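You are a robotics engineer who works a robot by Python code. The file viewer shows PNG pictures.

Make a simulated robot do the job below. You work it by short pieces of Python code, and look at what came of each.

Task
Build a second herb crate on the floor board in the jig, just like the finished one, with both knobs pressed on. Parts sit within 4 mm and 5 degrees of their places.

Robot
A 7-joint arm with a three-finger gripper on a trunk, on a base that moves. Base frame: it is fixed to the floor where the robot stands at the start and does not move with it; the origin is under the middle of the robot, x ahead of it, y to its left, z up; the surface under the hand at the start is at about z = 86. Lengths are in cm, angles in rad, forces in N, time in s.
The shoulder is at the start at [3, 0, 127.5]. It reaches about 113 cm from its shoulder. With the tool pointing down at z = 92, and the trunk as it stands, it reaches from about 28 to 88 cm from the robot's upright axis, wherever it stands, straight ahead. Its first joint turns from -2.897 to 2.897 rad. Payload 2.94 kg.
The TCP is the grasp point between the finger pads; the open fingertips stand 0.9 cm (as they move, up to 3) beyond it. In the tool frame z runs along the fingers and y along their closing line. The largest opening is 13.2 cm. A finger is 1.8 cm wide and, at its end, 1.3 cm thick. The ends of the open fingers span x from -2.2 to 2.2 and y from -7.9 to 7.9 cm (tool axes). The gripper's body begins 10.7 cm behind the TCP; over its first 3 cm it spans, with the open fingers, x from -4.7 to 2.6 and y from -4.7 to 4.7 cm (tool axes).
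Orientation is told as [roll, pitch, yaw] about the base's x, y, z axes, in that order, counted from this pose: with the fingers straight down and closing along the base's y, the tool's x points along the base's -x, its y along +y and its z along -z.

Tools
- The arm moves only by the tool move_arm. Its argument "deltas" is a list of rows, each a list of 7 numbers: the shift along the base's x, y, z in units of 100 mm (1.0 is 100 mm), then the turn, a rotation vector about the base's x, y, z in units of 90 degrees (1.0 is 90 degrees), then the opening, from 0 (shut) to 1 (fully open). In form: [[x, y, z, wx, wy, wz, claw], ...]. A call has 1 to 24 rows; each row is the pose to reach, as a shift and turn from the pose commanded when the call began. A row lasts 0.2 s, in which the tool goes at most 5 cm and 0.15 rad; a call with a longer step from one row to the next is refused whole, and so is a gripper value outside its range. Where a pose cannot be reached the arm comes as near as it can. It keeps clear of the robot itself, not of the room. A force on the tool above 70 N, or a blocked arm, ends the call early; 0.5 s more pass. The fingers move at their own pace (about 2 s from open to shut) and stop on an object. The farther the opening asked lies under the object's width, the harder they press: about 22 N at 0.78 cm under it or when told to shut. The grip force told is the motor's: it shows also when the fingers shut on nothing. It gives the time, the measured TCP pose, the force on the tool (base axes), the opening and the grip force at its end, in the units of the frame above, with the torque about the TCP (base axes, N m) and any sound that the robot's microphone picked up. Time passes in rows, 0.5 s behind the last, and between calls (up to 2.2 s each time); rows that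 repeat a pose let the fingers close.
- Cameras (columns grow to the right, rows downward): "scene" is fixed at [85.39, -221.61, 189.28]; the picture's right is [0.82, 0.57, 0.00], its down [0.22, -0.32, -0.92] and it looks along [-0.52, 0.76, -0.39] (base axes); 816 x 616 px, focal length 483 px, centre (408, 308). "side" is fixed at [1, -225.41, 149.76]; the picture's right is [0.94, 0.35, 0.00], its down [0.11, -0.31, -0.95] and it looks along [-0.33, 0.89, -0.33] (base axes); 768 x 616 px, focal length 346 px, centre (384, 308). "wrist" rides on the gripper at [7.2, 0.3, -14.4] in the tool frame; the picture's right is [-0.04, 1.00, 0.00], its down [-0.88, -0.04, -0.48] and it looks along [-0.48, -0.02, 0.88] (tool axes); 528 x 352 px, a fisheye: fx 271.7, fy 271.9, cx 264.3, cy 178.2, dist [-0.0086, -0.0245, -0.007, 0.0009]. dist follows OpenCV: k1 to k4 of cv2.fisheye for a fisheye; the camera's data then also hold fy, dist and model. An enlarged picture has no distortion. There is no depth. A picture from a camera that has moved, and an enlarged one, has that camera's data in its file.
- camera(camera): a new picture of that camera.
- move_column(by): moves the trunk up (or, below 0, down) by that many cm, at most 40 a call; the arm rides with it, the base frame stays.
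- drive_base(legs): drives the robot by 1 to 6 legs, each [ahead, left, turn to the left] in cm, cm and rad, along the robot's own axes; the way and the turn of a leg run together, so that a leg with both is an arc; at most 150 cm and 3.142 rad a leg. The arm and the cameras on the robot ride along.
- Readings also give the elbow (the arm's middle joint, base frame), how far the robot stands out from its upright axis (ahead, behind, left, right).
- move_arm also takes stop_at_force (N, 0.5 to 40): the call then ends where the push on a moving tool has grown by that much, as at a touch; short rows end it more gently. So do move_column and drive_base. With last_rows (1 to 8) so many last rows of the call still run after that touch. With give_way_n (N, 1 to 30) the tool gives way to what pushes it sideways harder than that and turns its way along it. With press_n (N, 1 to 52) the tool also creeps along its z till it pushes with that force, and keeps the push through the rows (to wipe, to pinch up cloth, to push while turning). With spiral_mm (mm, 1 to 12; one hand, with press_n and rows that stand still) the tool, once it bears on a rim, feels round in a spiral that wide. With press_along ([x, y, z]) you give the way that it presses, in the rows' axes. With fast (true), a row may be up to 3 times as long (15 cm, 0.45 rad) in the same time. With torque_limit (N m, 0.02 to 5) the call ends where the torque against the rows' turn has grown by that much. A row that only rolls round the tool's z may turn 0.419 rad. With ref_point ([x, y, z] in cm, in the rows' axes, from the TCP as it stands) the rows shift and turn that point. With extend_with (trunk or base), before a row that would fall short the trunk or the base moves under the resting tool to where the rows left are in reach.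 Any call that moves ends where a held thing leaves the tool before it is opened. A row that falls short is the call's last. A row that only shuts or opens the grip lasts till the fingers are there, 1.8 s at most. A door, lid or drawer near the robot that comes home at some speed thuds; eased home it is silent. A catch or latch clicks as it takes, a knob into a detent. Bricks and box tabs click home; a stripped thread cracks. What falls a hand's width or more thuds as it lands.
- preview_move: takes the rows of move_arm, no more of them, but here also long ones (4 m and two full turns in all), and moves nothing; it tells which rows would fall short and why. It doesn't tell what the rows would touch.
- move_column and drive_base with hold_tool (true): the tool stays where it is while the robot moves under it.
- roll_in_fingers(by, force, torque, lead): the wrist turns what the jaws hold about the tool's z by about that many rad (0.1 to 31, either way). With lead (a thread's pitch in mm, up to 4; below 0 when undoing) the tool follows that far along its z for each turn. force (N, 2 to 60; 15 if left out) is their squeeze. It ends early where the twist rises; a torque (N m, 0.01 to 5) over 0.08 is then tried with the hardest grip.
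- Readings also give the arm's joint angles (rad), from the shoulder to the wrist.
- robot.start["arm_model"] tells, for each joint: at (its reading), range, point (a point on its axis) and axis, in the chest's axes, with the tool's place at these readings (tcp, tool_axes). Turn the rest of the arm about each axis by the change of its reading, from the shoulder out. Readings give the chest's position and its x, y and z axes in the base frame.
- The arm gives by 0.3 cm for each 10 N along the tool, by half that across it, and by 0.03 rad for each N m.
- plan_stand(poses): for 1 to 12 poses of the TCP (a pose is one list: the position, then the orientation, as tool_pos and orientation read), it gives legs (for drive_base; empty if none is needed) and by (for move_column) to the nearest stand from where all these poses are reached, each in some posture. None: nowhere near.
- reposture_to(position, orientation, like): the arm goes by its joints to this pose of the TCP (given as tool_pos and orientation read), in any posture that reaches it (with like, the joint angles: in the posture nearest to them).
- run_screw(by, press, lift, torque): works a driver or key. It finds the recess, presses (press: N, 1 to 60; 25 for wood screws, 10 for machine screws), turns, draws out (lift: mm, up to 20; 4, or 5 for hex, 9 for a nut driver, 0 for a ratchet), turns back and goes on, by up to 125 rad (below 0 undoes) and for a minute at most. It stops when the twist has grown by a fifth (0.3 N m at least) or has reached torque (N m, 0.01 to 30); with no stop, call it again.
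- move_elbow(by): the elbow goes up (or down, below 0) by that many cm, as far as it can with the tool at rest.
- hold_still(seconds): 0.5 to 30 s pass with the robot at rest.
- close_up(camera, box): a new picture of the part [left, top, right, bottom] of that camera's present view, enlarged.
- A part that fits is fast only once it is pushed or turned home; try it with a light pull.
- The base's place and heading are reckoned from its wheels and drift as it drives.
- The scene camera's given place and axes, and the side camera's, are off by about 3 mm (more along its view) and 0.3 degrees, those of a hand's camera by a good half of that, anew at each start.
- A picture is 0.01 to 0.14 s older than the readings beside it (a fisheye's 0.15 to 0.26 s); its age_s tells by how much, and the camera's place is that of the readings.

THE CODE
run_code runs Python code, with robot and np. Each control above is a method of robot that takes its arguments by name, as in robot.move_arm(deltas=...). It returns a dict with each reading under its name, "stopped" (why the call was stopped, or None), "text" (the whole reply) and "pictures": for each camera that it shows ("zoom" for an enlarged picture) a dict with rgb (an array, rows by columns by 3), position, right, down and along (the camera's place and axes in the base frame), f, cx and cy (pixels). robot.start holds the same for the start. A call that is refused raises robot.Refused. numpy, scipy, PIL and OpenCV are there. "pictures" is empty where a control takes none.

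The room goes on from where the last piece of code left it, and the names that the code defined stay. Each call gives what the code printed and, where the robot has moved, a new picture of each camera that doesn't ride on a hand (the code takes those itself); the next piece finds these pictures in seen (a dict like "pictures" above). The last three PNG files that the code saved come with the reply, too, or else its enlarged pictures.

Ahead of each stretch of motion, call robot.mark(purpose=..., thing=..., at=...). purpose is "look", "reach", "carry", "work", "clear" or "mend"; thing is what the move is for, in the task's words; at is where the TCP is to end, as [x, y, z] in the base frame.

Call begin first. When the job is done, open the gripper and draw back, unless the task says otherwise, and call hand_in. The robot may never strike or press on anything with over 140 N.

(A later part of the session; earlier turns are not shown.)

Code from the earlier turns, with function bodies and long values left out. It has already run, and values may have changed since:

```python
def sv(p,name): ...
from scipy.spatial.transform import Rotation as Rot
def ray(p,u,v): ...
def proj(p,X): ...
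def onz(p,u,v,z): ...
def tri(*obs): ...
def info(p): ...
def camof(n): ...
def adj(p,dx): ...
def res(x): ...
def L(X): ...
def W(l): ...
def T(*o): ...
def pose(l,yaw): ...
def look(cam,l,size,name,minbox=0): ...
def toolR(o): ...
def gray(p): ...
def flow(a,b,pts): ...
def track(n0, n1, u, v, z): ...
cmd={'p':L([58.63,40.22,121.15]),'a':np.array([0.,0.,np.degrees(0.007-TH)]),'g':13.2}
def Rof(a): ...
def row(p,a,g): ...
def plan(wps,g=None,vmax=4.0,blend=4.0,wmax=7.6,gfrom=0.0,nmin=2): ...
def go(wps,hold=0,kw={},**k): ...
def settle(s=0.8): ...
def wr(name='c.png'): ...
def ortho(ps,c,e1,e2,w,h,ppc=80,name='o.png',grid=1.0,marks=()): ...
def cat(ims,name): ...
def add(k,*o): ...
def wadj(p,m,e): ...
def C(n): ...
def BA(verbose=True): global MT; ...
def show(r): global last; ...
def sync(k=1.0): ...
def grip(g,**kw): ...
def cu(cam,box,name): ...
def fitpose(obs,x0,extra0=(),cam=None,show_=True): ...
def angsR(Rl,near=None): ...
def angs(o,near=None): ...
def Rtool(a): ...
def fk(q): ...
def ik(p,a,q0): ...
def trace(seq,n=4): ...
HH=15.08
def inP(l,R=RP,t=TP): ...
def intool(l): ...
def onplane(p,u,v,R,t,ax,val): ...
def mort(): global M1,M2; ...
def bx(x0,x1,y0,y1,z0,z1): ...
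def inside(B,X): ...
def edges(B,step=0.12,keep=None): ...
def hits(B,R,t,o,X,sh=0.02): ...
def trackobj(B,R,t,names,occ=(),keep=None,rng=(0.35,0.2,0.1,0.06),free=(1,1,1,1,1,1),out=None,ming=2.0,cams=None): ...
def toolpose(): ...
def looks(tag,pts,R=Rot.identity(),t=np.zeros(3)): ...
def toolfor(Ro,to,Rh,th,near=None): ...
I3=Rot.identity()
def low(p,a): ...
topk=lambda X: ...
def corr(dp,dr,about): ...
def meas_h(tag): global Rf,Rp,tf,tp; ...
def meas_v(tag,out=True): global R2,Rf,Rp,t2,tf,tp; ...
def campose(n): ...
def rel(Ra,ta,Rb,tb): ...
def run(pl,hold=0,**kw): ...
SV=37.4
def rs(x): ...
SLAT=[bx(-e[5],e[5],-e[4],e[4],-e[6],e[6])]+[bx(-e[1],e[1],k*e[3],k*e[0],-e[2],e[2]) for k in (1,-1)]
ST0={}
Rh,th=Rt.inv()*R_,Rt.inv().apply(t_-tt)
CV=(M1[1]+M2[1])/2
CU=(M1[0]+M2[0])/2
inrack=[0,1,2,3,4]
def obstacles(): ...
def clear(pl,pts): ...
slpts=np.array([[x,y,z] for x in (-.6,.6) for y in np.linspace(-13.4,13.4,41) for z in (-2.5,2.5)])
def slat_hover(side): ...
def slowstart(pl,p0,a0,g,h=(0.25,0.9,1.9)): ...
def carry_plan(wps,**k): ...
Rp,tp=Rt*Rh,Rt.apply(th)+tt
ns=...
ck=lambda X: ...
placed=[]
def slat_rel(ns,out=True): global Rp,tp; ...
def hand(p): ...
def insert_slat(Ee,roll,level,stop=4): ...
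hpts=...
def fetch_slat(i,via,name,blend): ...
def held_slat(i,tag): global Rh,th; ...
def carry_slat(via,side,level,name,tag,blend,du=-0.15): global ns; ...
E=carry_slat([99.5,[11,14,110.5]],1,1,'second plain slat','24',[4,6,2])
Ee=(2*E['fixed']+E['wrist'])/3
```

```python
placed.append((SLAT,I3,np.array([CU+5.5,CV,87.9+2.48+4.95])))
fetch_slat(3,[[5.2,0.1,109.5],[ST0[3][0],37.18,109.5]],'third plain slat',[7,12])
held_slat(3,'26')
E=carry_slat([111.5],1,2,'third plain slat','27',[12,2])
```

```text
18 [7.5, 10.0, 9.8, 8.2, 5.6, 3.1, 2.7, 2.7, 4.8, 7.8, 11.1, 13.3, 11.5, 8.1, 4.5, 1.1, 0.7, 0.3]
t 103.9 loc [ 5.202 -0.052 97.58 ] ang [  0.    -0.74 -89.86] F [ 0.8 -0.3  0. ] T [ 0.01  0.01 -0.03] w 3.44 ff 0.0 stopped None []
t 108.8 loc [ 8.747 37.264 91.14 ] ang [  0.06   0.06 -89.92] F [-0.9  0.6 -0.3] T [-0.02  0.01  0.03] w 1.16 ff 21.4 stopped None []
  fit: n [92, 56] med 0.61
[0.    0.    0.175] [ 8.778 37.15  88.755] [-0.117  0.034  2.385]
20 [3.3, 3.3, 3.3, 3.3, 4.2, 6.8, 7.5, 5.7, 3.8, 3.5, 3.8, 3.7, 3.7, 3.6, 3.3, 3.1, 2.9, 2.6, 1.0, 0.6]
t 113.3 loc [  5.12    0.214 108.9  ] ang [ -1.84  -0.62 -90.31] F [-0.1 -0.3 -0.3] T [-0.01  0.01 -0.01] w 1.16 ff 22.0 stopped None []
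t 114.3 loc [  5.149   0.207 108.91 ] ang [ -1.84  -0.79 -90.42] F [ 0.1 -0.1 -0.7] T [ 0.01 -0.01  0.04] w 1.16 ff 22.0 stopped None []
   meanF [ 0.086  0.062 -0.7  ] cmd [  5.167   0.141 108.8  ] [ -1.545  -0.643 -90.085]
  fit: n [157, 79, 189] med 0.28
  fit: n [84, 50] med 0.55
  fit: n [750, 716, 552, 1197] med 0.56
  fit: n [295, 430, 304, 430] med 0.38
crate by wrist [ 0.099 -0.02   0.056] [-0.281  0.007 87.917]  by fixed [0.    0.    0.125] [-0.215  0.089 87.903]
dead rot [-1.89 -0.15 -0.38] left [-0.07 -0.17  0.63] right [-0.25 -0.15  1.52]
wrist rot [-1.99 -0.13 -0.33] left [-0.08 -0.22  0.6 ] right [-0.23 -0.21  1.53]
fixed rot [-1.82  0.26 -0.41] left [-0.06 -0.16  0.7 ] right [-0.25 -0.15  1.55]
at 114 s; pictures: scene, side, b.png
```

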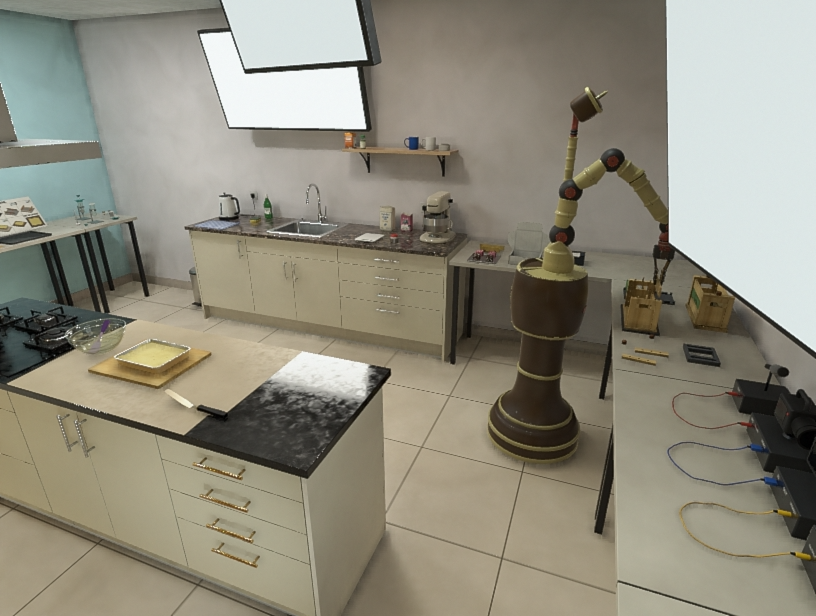

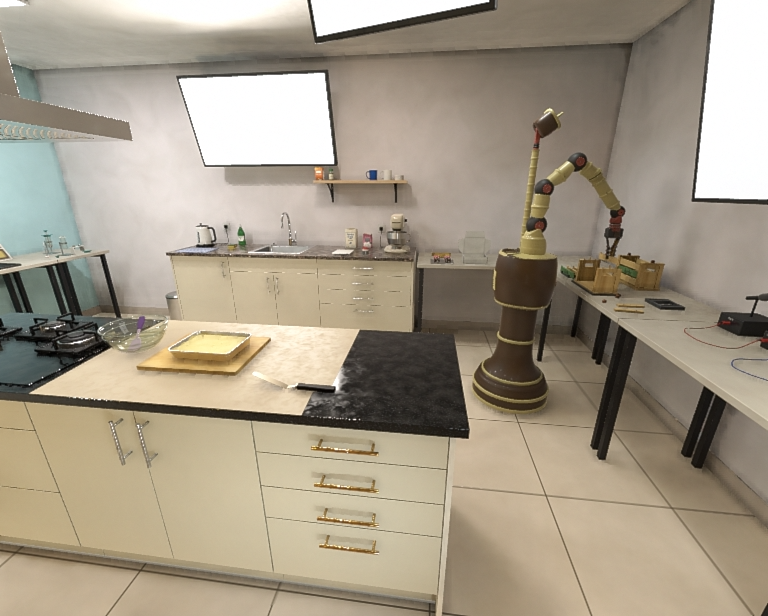

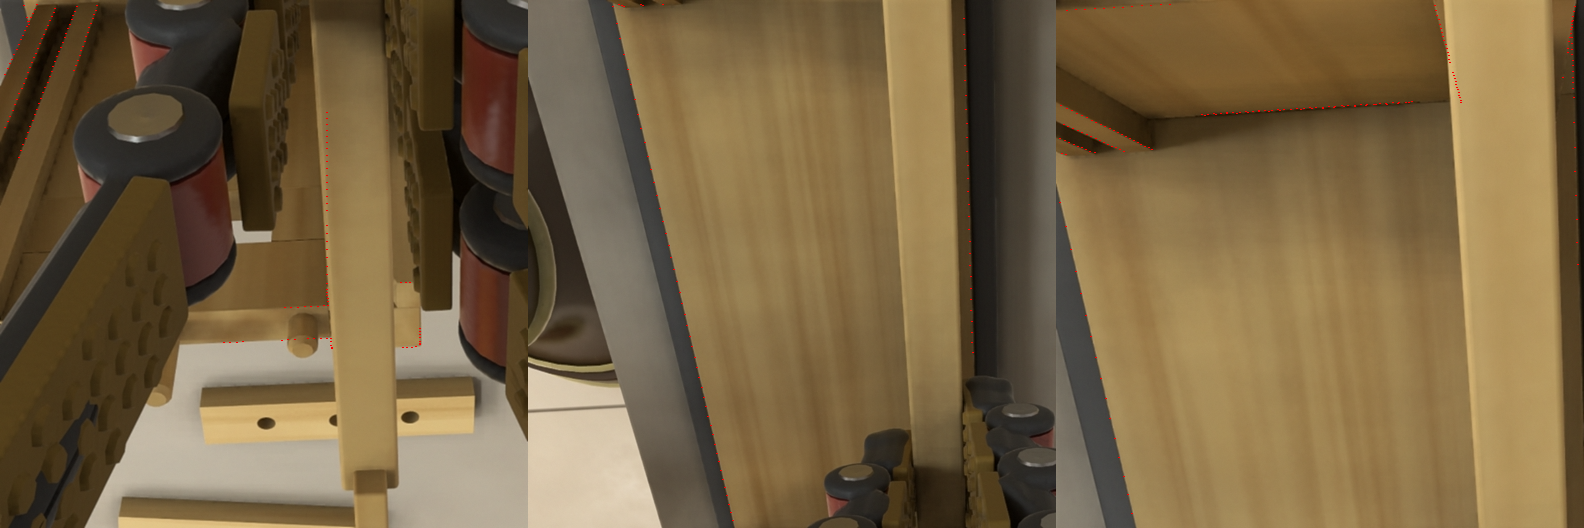

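```python
Ee=(2*E['fixed']+E['wrist'])/3
r=insert_slat(Ee,0,2)
looks('28',[('side',[0,0,97],26),('scene',[3,0,99],16)]); cat(['d28_0','s28_1'],'a.png')
```

```text
t 118.8 loc [  5.574   0.22  102.79 ] ang [  0.17  -0.46 -89.81] F [-0.6  0.4 -1.3] T [-0.06 -0.02 -0.02] w 1.16 ff 21.6 stopped stopped in row 20: the force on the tool changed by as much as was asked; the commanded pose now lies on the row's line, as far along as the tool got []
left to go 0.16665092629965983
at 119 s; pictures: scene, side, a.png
```

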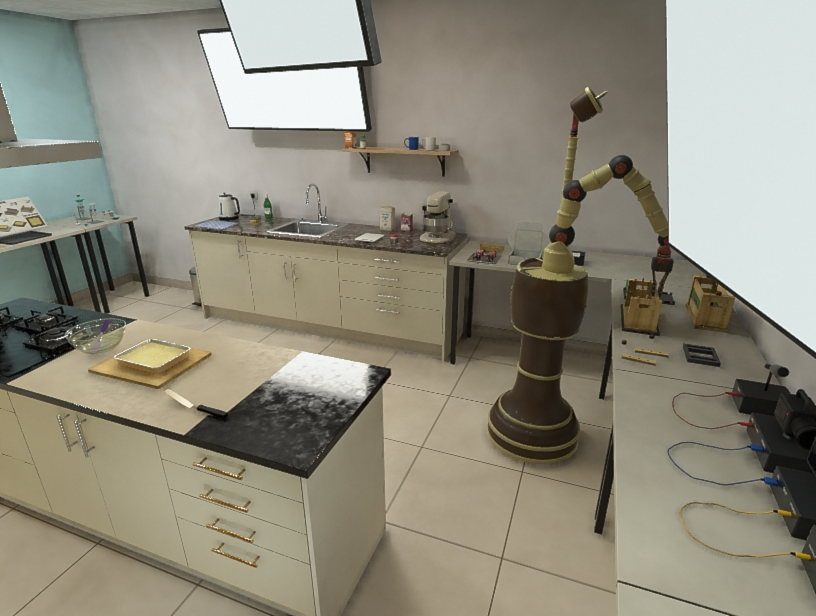

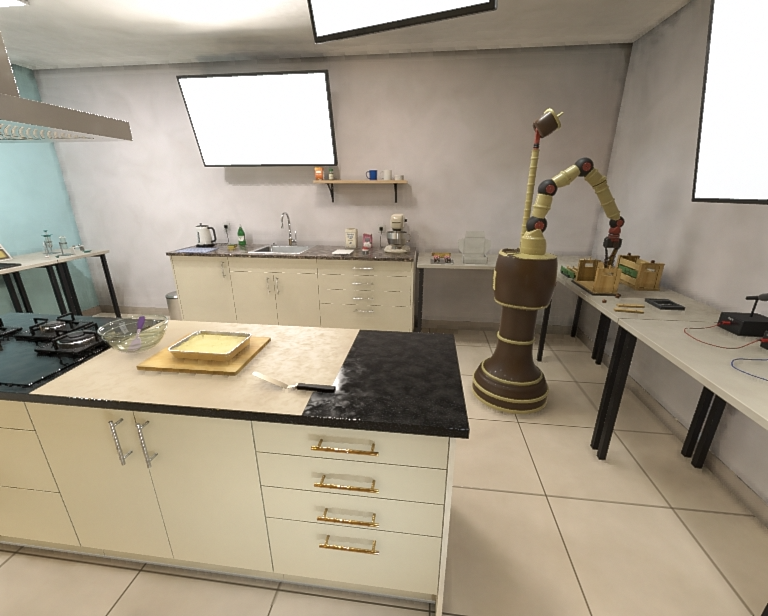

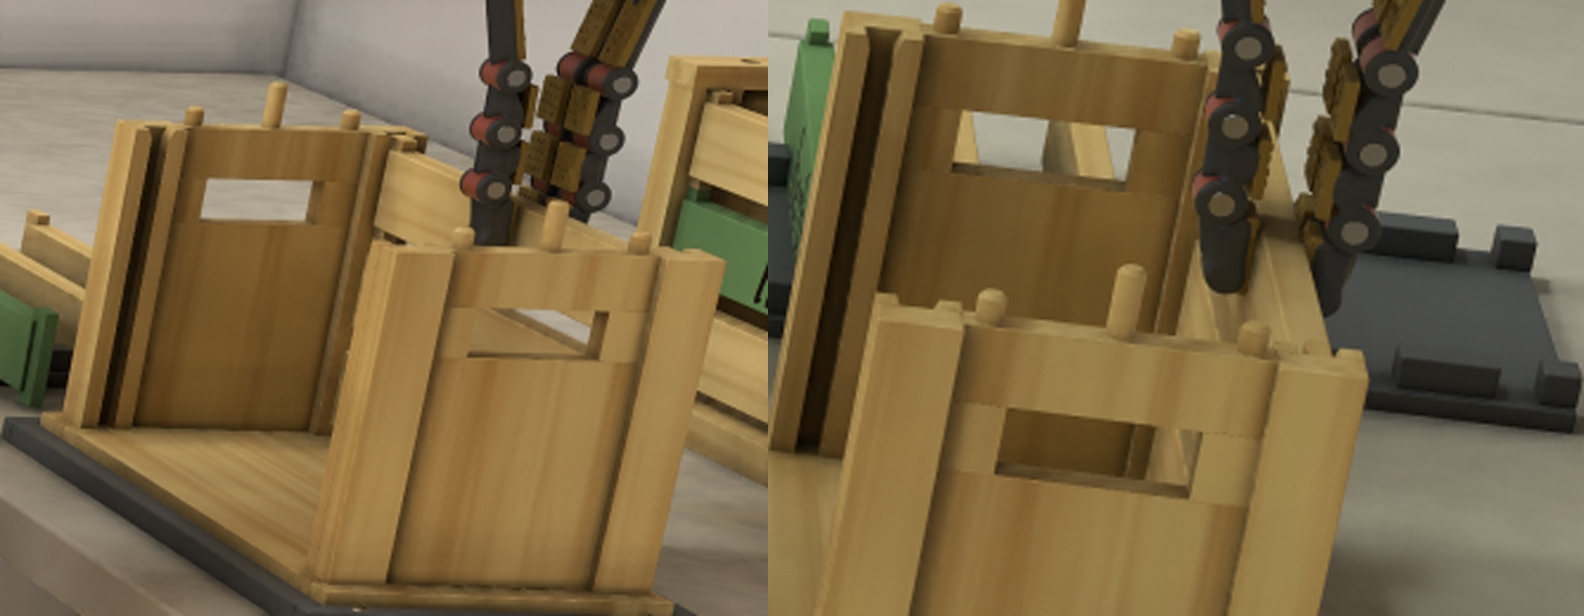

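```python
placed.append((SLAT,I3,np.array([CU+5.5,CV,87.9+2.48+9.9])))
fetch_slat(2,[[5.3,0.2,109.5],[ST0[2][0],37.18,109.5]],'fourth plain slat',[4,12])
held_slat(2,'29')
E=carry_slat([113],-1,0,'fourth plain slat','30',[12,2],du=-0.1)
```

```text
17 [10.1, 10.0, 8.5, 5.4, 2.6, 2.2, 2.1, 4.7, 7.9, 11.3, 13.8, 11.4, 8.1, 4.4, 1.1, 0.7, 0.3]
t 120.1 loc [  5.505   0.103 102.7  ] ang [  0.17  -0.34 -89.92] F [-0.5  0.2  0.2] T [-0.02  0.01 -0.03] w 3.44 ff 0.1 stopped None []
t 125.1 loc [ 4.422 37.395 91.   ] ang [  0.34   0.23 -89.8 ] F [-2.1  0.4  0.4] T [-0.02  0.1   0.01] w 1.2 ff 21.8 stopped None []
  fit: n [82, 49] med 0.61
[0.    0.    0.119] [ 4.261 37.15  88.755] [-0.258 -0.153  2.244]
21 [3.1, 3.1, 3.1, 3.1, 4.1, 6.7, 7.7, 6.5, 5.2, 3.4, 2.8, 2.6, 2.5, 2.3, 2.3, 2.6, 3.0, 2.8, 2.5, 1.2, 0.6]
t 129.8 loc [ -5.385   0.223 108.56 ] ang [ -1.43  -0.58 -89.8 ] F [ 0.1 -0.8 -1. ] T [0.02 0.01 0.01] w 1.2 ff 21.8 stopped None []
t 130.8 loc [ -5.358   0.206 108.56 ] ang [ -1.43  -0.58 -89.8 ] F [ 0.1 -0.3  0.2] T [ 0.02  0.01 -0.02] w 1.2 ff 22.1 stopped None []
   meanF [-0.364  0.024 -0.73 ] cmd [ -5.588   0.267 108.659] [ -1.258  -0.47  -89.914]
  fit: n [121, 33, 145] med 0.32
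  fit: n [79, 48] med 0.51
  fit: n [1016, 1184, 407, 672] med 0.59
  fit: n [295, 433, 309, 433] med 0.4
crate by wrist [-0.036  0.248 -0.071] [-0.248  0.064 87.894]  by fixed [0.    0.    0.099] [-0.183  0.089 87.899]
dead rot [-1.77 -0.11  0.07] left [ 0.12 -0.28  0.45] right [ 0.16 -0.26  1.28]
wrist rot [-1.74 -0.36  0.26] left [ 0.19 -0.26  0.45] right [ 0.31 -0.24  1.26]
fixed rot [-1.64  0.37  0.13] left [ 0.27 -0.04  0.6 ] right [ 0.34 -0.03  1.36]
at 131 s; pictures: scene, side, b.png
```

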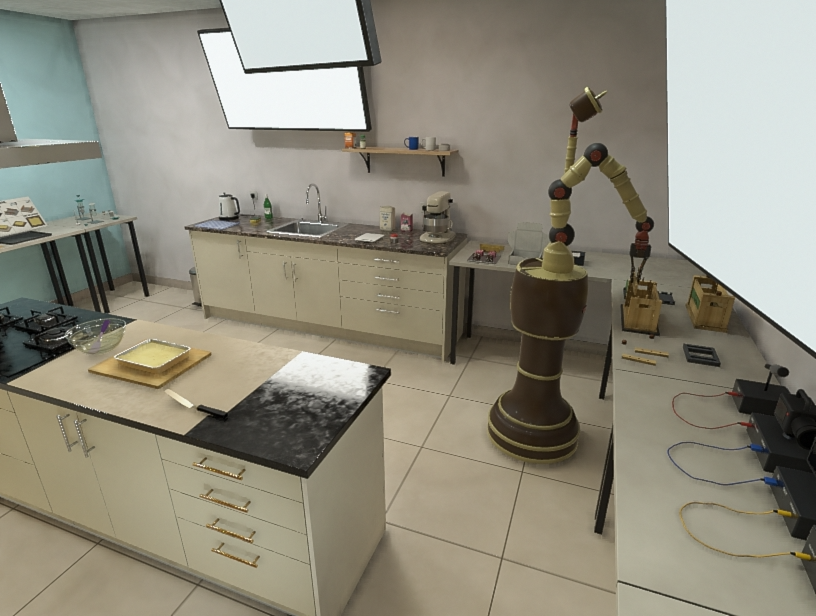

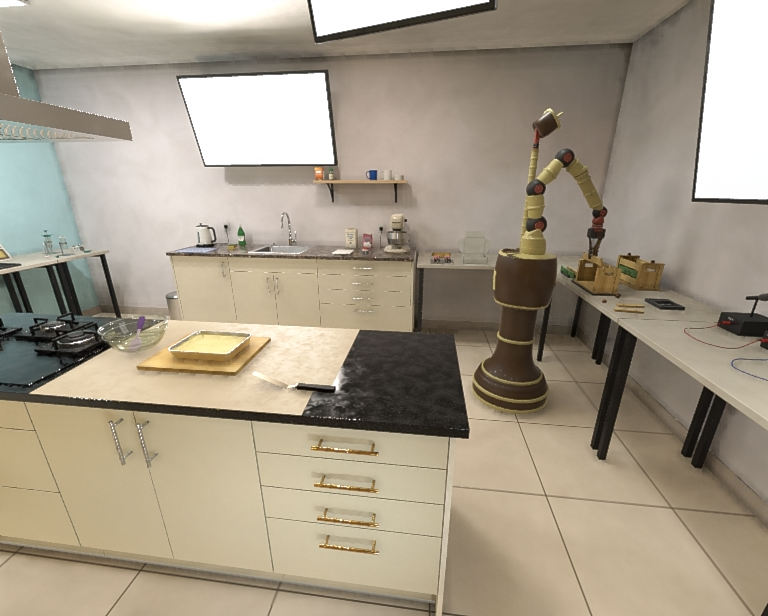

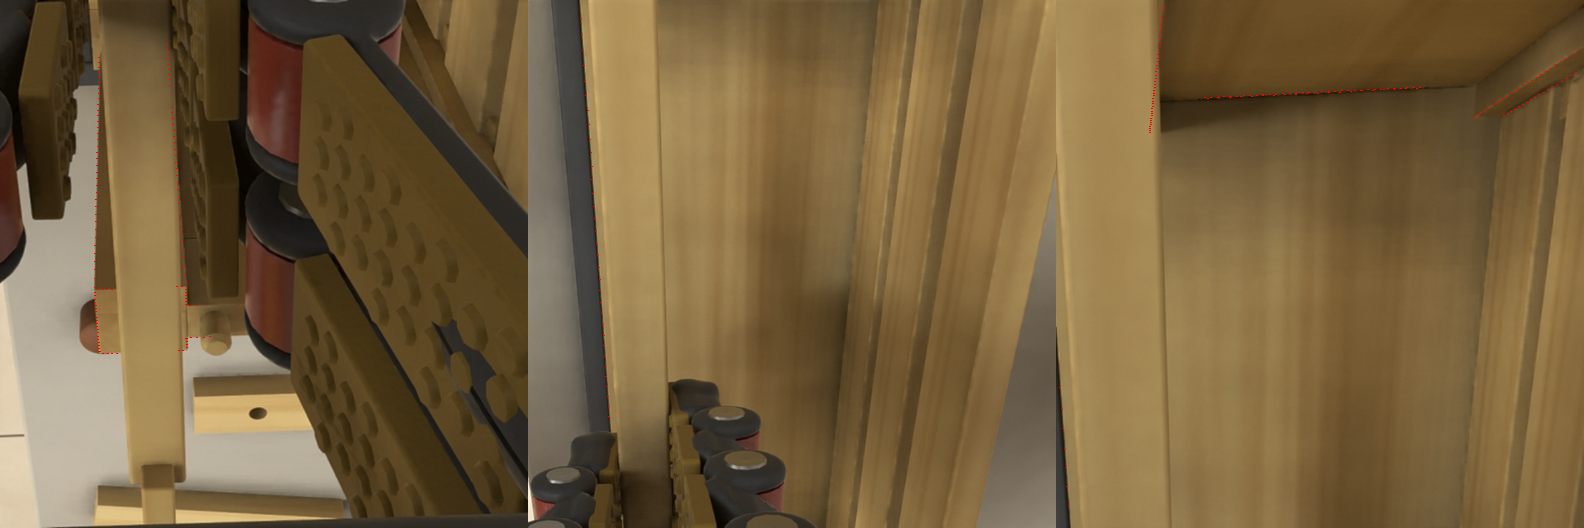

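```python
Ee=(E['fixed']+E['wrist'])/2; Ee[:,0]-=0.06; Ee[:,2]+=0.04
r=insert_slat(Ee,0.2,0)
looks('31',[('side',[0,0,95],26),('wrist',[-5.6,-13,92],12)]); cat(['d31_0','w31_1'],'a.png')
```

```text
t 139.2 loc [-5.736  0.346 92.56 ] ang [  0.17  -0.57 -90.03] F [0.5 0.5 0.6] T [-0.2   0.02  0.15] w 1.2 ff 22.4 stopped stopped in row 20: the force on the tool changed by as much as was asked; the commanded pose now lies on the row's line, as far along as the tool got []
left to go 0.03837858851579945
at 139 s; pictures: scene, side, a.png
```

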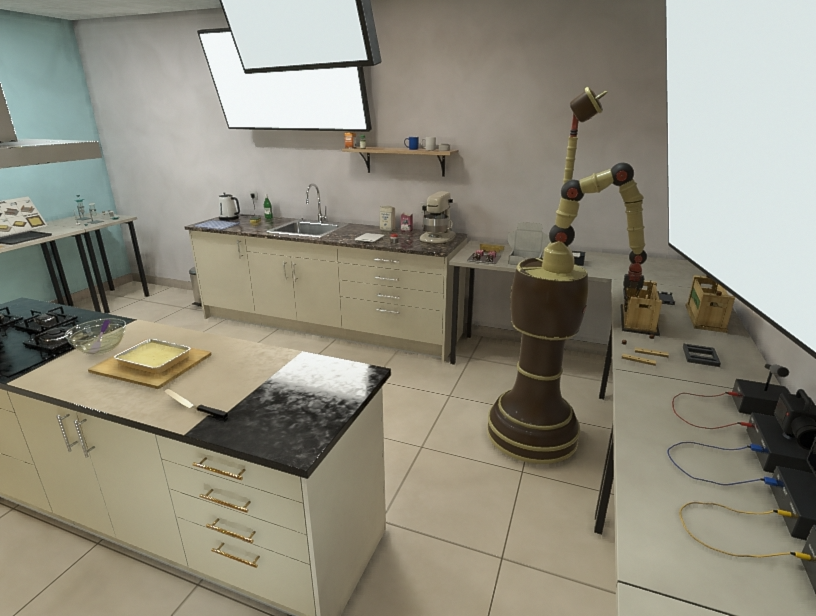

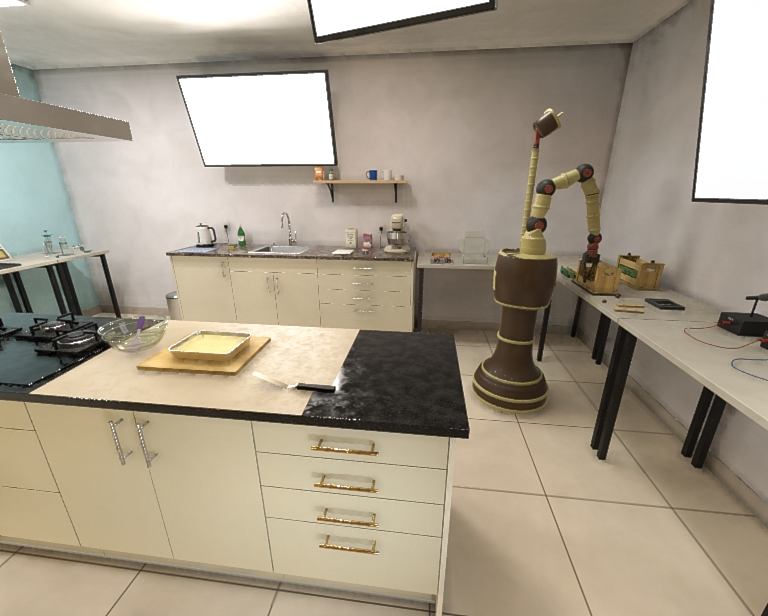

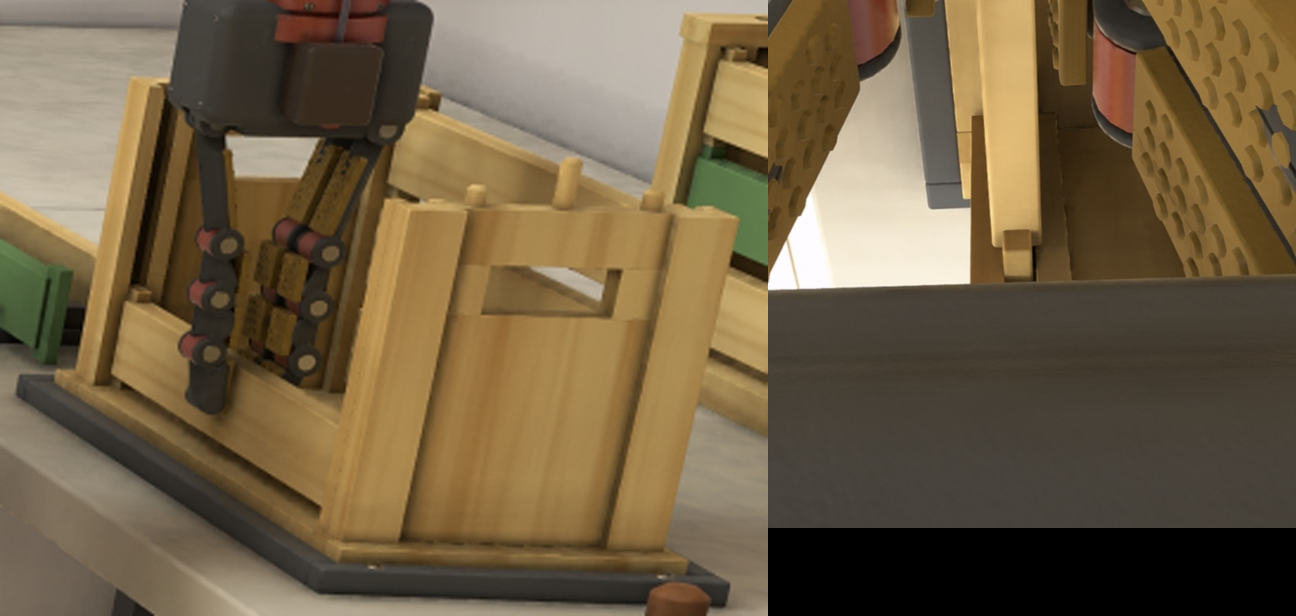

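```python
placed.append((SLAT,I3,np.array([CU-5.5,CV,87.9+2.48])))
fetch_slat(0,[[-5.7,0.3,110],[ST0[0][0],37.18,109.5]],'green herbs slat',[8,12])
held_slat(0,'32')
E=carry_slat([112.5],-1,1,'green herbs slat','33',[12,2],du=-0.2)
```

```text
19 [3.6, 6.0, 9.1, 9.8, 8.5, 6.3, 3.4, 2.7, 2.4, 4.2, 7.5, 10.9, 14.1, 11.7, 8.3, 4.6, 1.1, 0.8, 0.3]
t 140.4 loc [-5.927  0.278 92.62 ] ang [ -0.06  -0.69 -90.03] F [ 0.7  0.3 -0.5] T [0.01 0.01 0.02] w 3.45 ff 0.0 stopped None []
t 145.8 loc [-4.805 37.074 91.16 ] ang [  0.17   0.29 -89.98] F [-1.8 -0.6  0.7] T [-0.02  0.03  0.05] w 1.2 ff 21.6 stopped None []
  fit: n [82, 56] med 0.47
[0.    0.    0.168] [-4.771 37.15  88.755] [0.069 0.046 2.405]
20 [3.2, 3.2, 3.2, 3.2, 4.2, 6.9, 7.7, 6.2, 4.6, 3.4, 3.5, 3.5, 3.4, 3.3, 3.2, 3.0, 2.9, 2.7, 1.3, 0.6]
t 150.3 loc [ -5.989   0.056 109.1  ] ang [ -1.55  -0.34 -90.03] F [ 0.1 -0.4 -0.2] T [ 0.   -0.04  0.02] w 1.2 ff 22.1 stopped None []
t 151.3 loc [ -5.826   0.008 108.97 ] ang [ -1.6   -0.29 -90.03] F [ 0.1  0.3 -0.3] T [-0.01  0.02 -0.02] w 1.2 ff 22.1 stopped None []
   meanF [ 0.195  0.262 -0.72 ] cmd [ -5.886  -0.049 108.826] [ -1.429  -0.414 -90.138]
  fit: n [85, 39, 134] med 0.32
  fit: n [85, 56] med 0.45
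  fit: n [993, 1113, 419, 680] med 0.62
  fit: n [294, 433, 310, 433] med 0.37
crate by wrist [ 0.436  0.956 -0.296] [-0.395  0.016 87.847]  by fixed [0.    0.    0.137] [-0.221  0.089 87.901]
dead rot [-1.78  0.13  0.07] left [-0.17 -0.16  0.69] right [-0.14 -0.15  1.53]
wrist rot [-2.21 -0.83  0.26] left [-0.27 -0.26  0.56] right [-0.15 -0.24  1.59]
fixed rot [-1.65  0.54 -0.06] left [-0.11 -0.21  0.92] right [-0.13 -0.2   1.69]
at 151 s; pictures: scene, side, b.png
```

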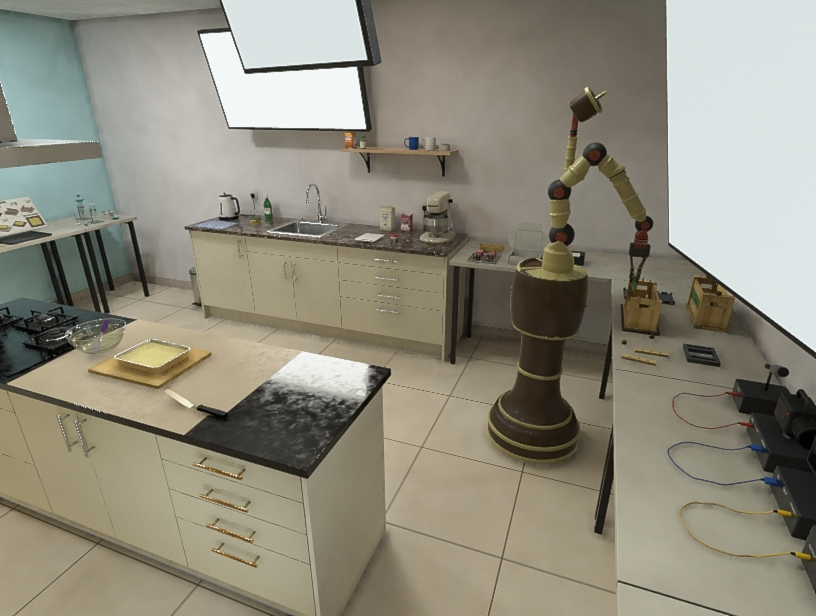

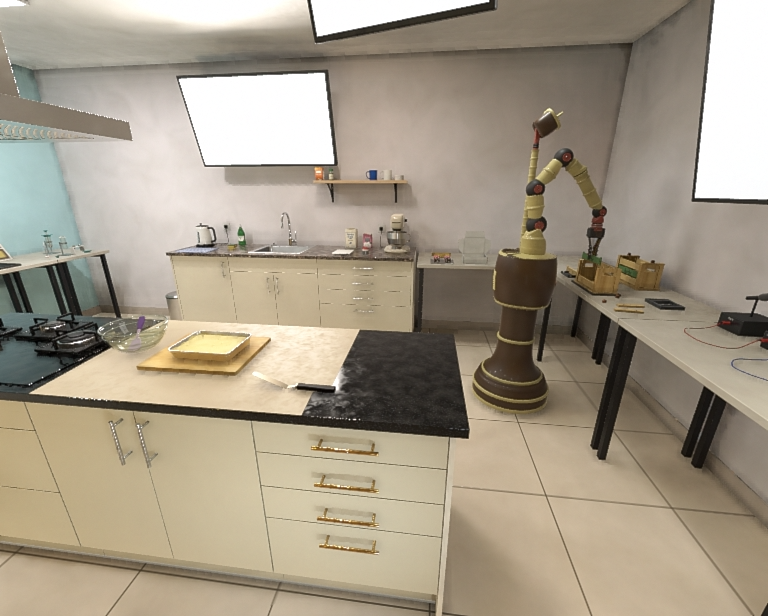

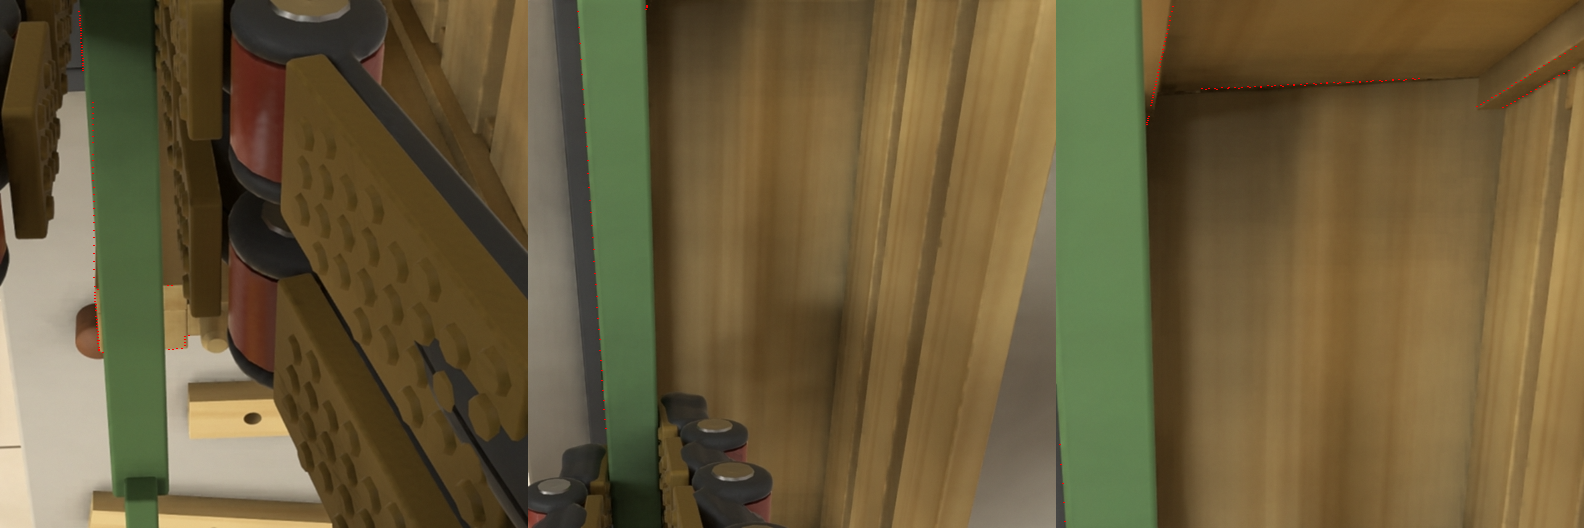

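```python
Ee=(3*E['fixed']+E['dead'])/4
r=insert_slat(Ee,0.3,1)
looks('34',[('side',[0,0,95],26),('wrist',[-5.6,-13,97],12)]); cat(['d34_0','w34_1'],'a.png')
```

```text
t 157.8 loc [-5.652  0.049 97.79 ] ang [  0.29  -0.46 -90.03] F [ 0.5 -0.  -0.5] T [ 0.04 -0.03 -0.03] w 1.2 ff 22.1 stopped stopped in row 20: the force on the tool changed by as much as was asked; the commanded pose now lies on the row's line, as far along as the tool got []
left to go 0.20395313358368483
at 158 s; pictures: scene, side, a.png
```

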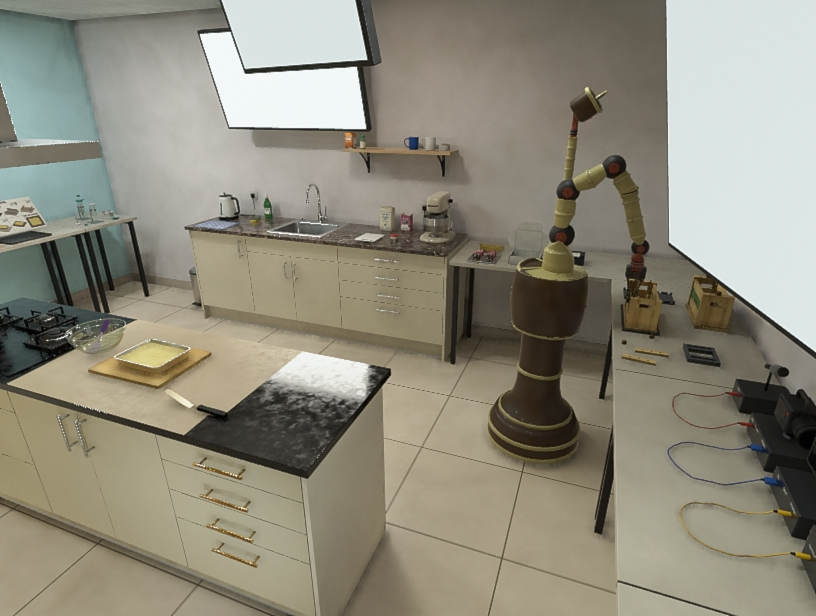

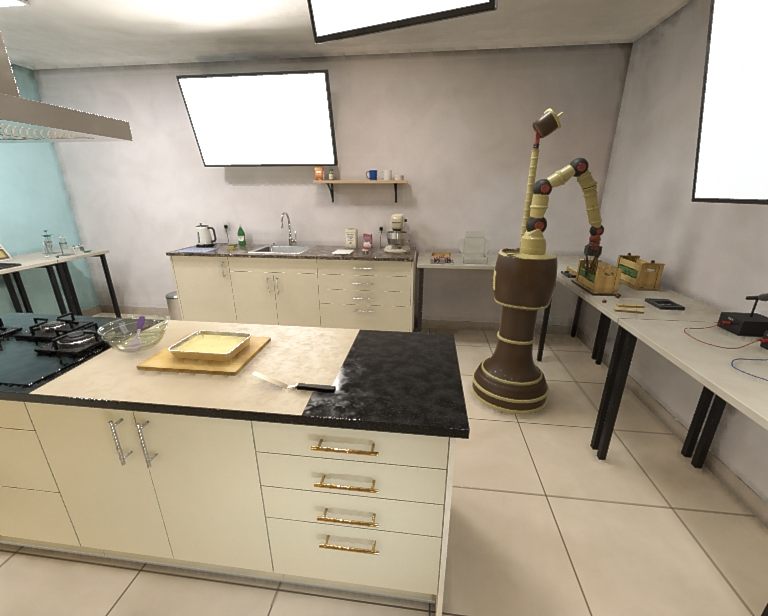

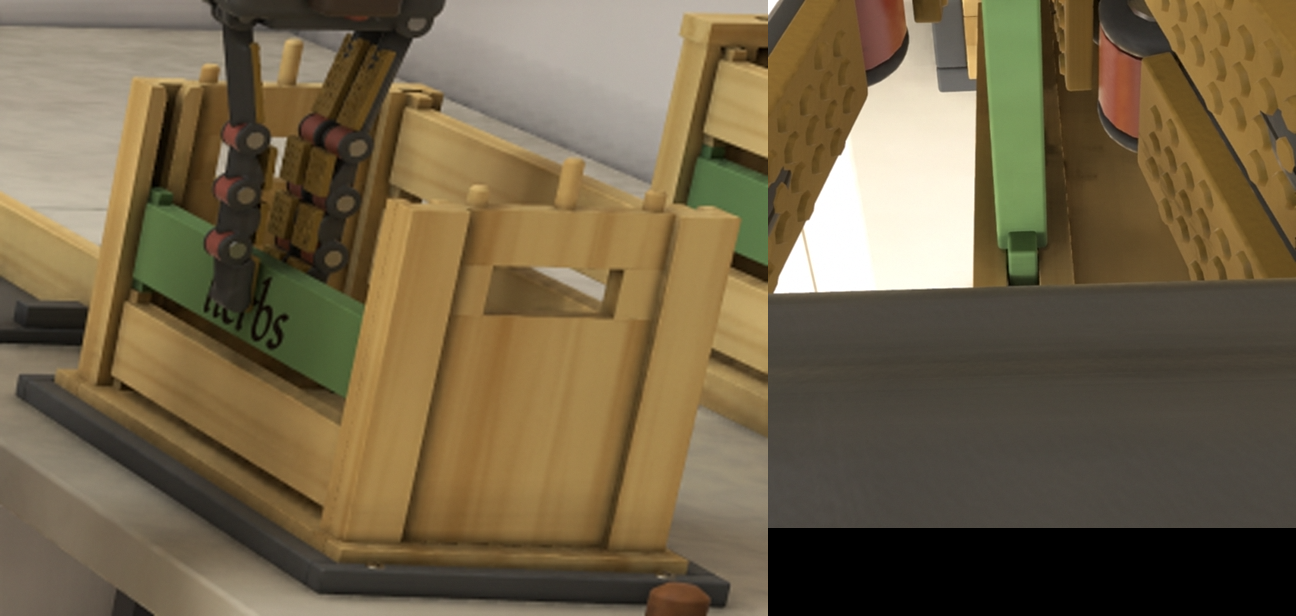

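```python
placed.append((SLAT,I3,np.array([CU-5.5,CV,87.9+2.48+4.97])))
fetch_slat(1,[[-5.7,0.1,111.5],[ST0[1][0],37.18,111]],'last plain slat',[8,12])
held_slat(1,'35')
E=carry_slat([113],-1,2,'last plain slat','36',[12,2],du=-0.12)
```

```text
18 [8.0, 10.1, 10.0, 9.0, 6.7, 3.9, 3.3, 3.2, 5.1, 8.6, 12.1, 15.1, 12.4, 8.8, 4.9, 1.4, 1.1, 1.1]
t 158.7 loc [-5.659  0.02  97.77 ] ang [  0.29  -0.34 -90.09] F [ 0.1 -0.2  0.1] T [-0.02  0.01 -0.01] w 3.44 ff 0.1 stopped None []
t 163.6 loc [-0.207 37.321 90.73 ] ang [  0.06   0.   -89.98] F [-0.7  0.2 -0.3] T [0.05 0.04 0.03] w 1.2 ff 22.1 stopped None []
  fit: n [67, 56] med 0.55
[0.    0.    0.119] [-0.185 37.15  88.755] [-0.173  0.022  1.975]
20 [8.2, 8.2, 8.2, 8.2, 8.2, 8.2, 7.6, 6.2, 4.6, 2.8, 2.9, 3.0, 3.1, 3.3, 3.4, 3.1, 2.9, 2.6, 1.2, 0.6]
t 168.1 loc [ -5.803   0.239 108.32 ] ang [ -1.61  -0.51 -90.08] F [-0.3  0.7 -1.4] T [ 0.02 -0.05  0.  ] w 1.2 ff 21.9 stopped None []
t 169.1 loc [ -5.804   0.188 108.13 ] ang [ -1.55  -0.63 -90.03] F [-0.3 -0.5 -1.1] T [ 0.01 -0.01 -0.02] w 1.2 ff 21.8 stopped None []
   meanF [ 0.346  0.073 -0.65 ] cmd [ -5.788   0.185 108.389] [ -1.544  -0.7   -90.085]
  fit: n [90, 36, 141] med 0.31
  fit: n [69, 58] med 0.55
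  fit: n [925, 985, 374, 584] med 0.55
  fit: n [289, 418, 304, 418] med 0.38
crate by wrist [ 0.017  0.288 -0.215] [-0.307 -0.019 87.91 ]  by fixed [0.  0.  0.1] [-0.13   0.089 87.887]
dead rot [-1.6   0.07  0.02] left [-0.15 -0.2   0.33] right [-0.14 -0.19  1.08]
wrist rot [-1.62 -0.22  0.16] left [-0.12 -0.26  0.3 ] right [-0.05 -0.25  1.05]
fixed rot [-1.46  0.24 -0.05] left [-0.03 -0.06  0.54] right [-0.05 -0.06  1.23]
at 169 s; pictures: scene, side, b.png
```

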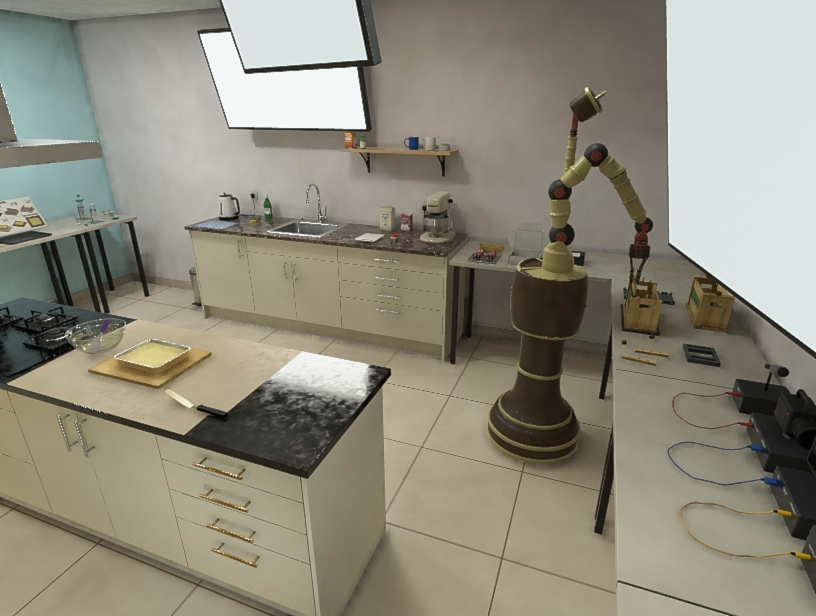

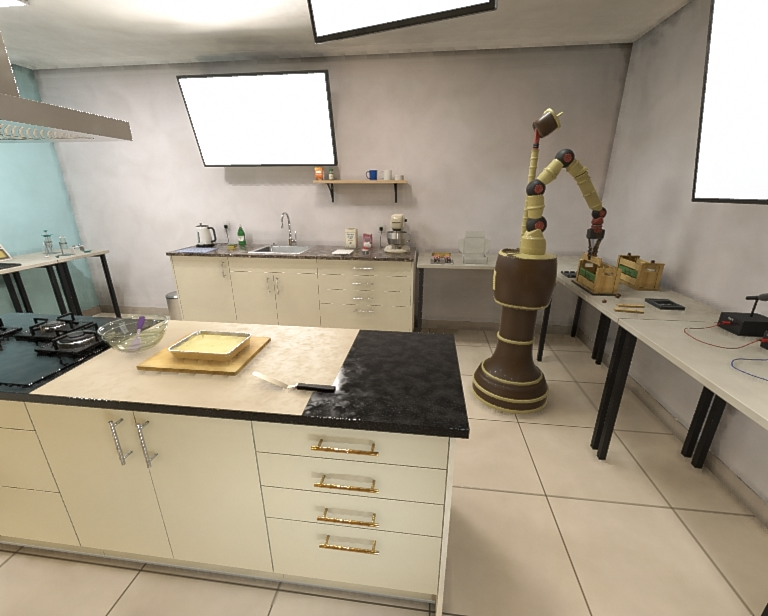

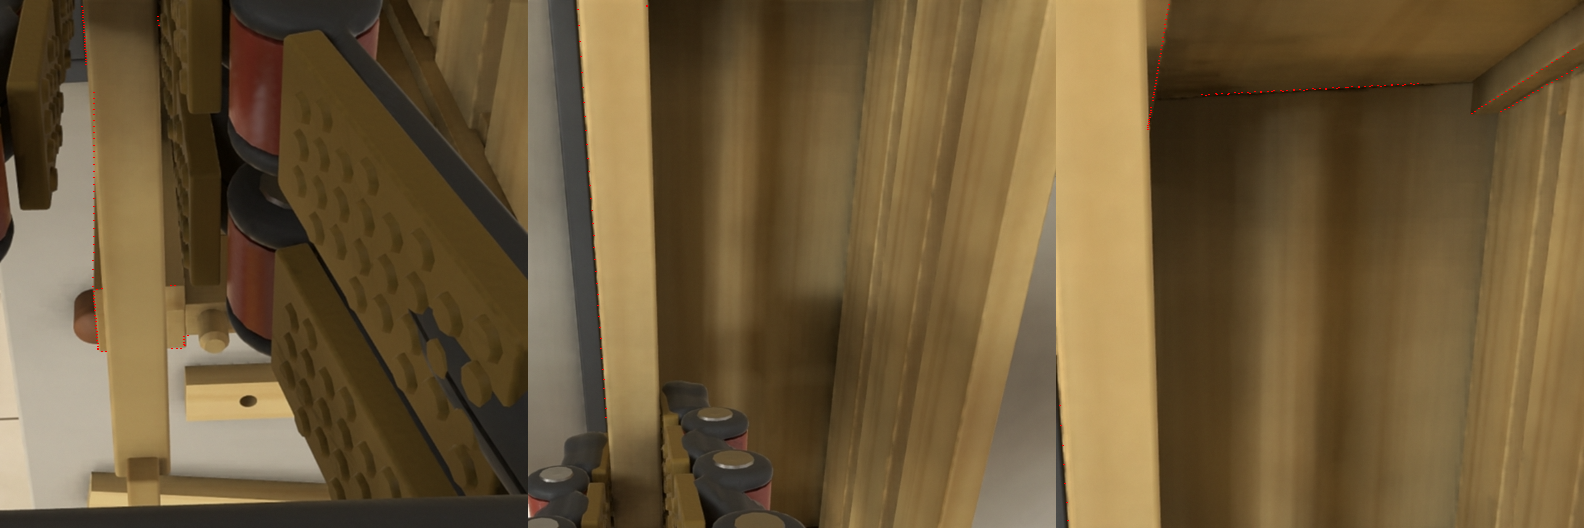

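```python
Ee=(E['fixed']+E['wrist'])/2; Ee[:,2]=E['fixed'][:,2]+0.03
r=insert_slat(Ee,0.1,2)
looks('37',[('side',[0,0,97],26),('scene',[-3,0,99],16)]); cat(['d37_0','s37_1'],'a.png')
nr=looks('37r',[('scene',[0,-42,87],17),('side',[0,-42,87],18),('scene',[-7.9,-31.5,87],7),('side',[-7.9,-31.5,87],8),('scene',[4.4,-20.7,87],7),('side',[4.4,-20.7,87],8)])
ortho([C('w_rail')],[3.2,-37.9,87.33],(0,1),(1,-1),16,6,ppc=70,name='b.png',grid=1); cat(nr[2:4],'c.png')
```

```text
t 173.5 loc [ -5.692   0.315 102.29 ] ang [ -0.51  -0.86 -89.92] F [-0.2  0.3 -0.1] T [ 0.02 -0.04  0.08] w 1.2 ff 21.9 stopped stopped in row 20: the force on the tool changed by as much as was asked; the commanded pose now lies on the row's line, as far along as the tool got []
left to go 0.25446448006670863
at 174 s; pictures: scene, side, a.png, b.png, c.png
```

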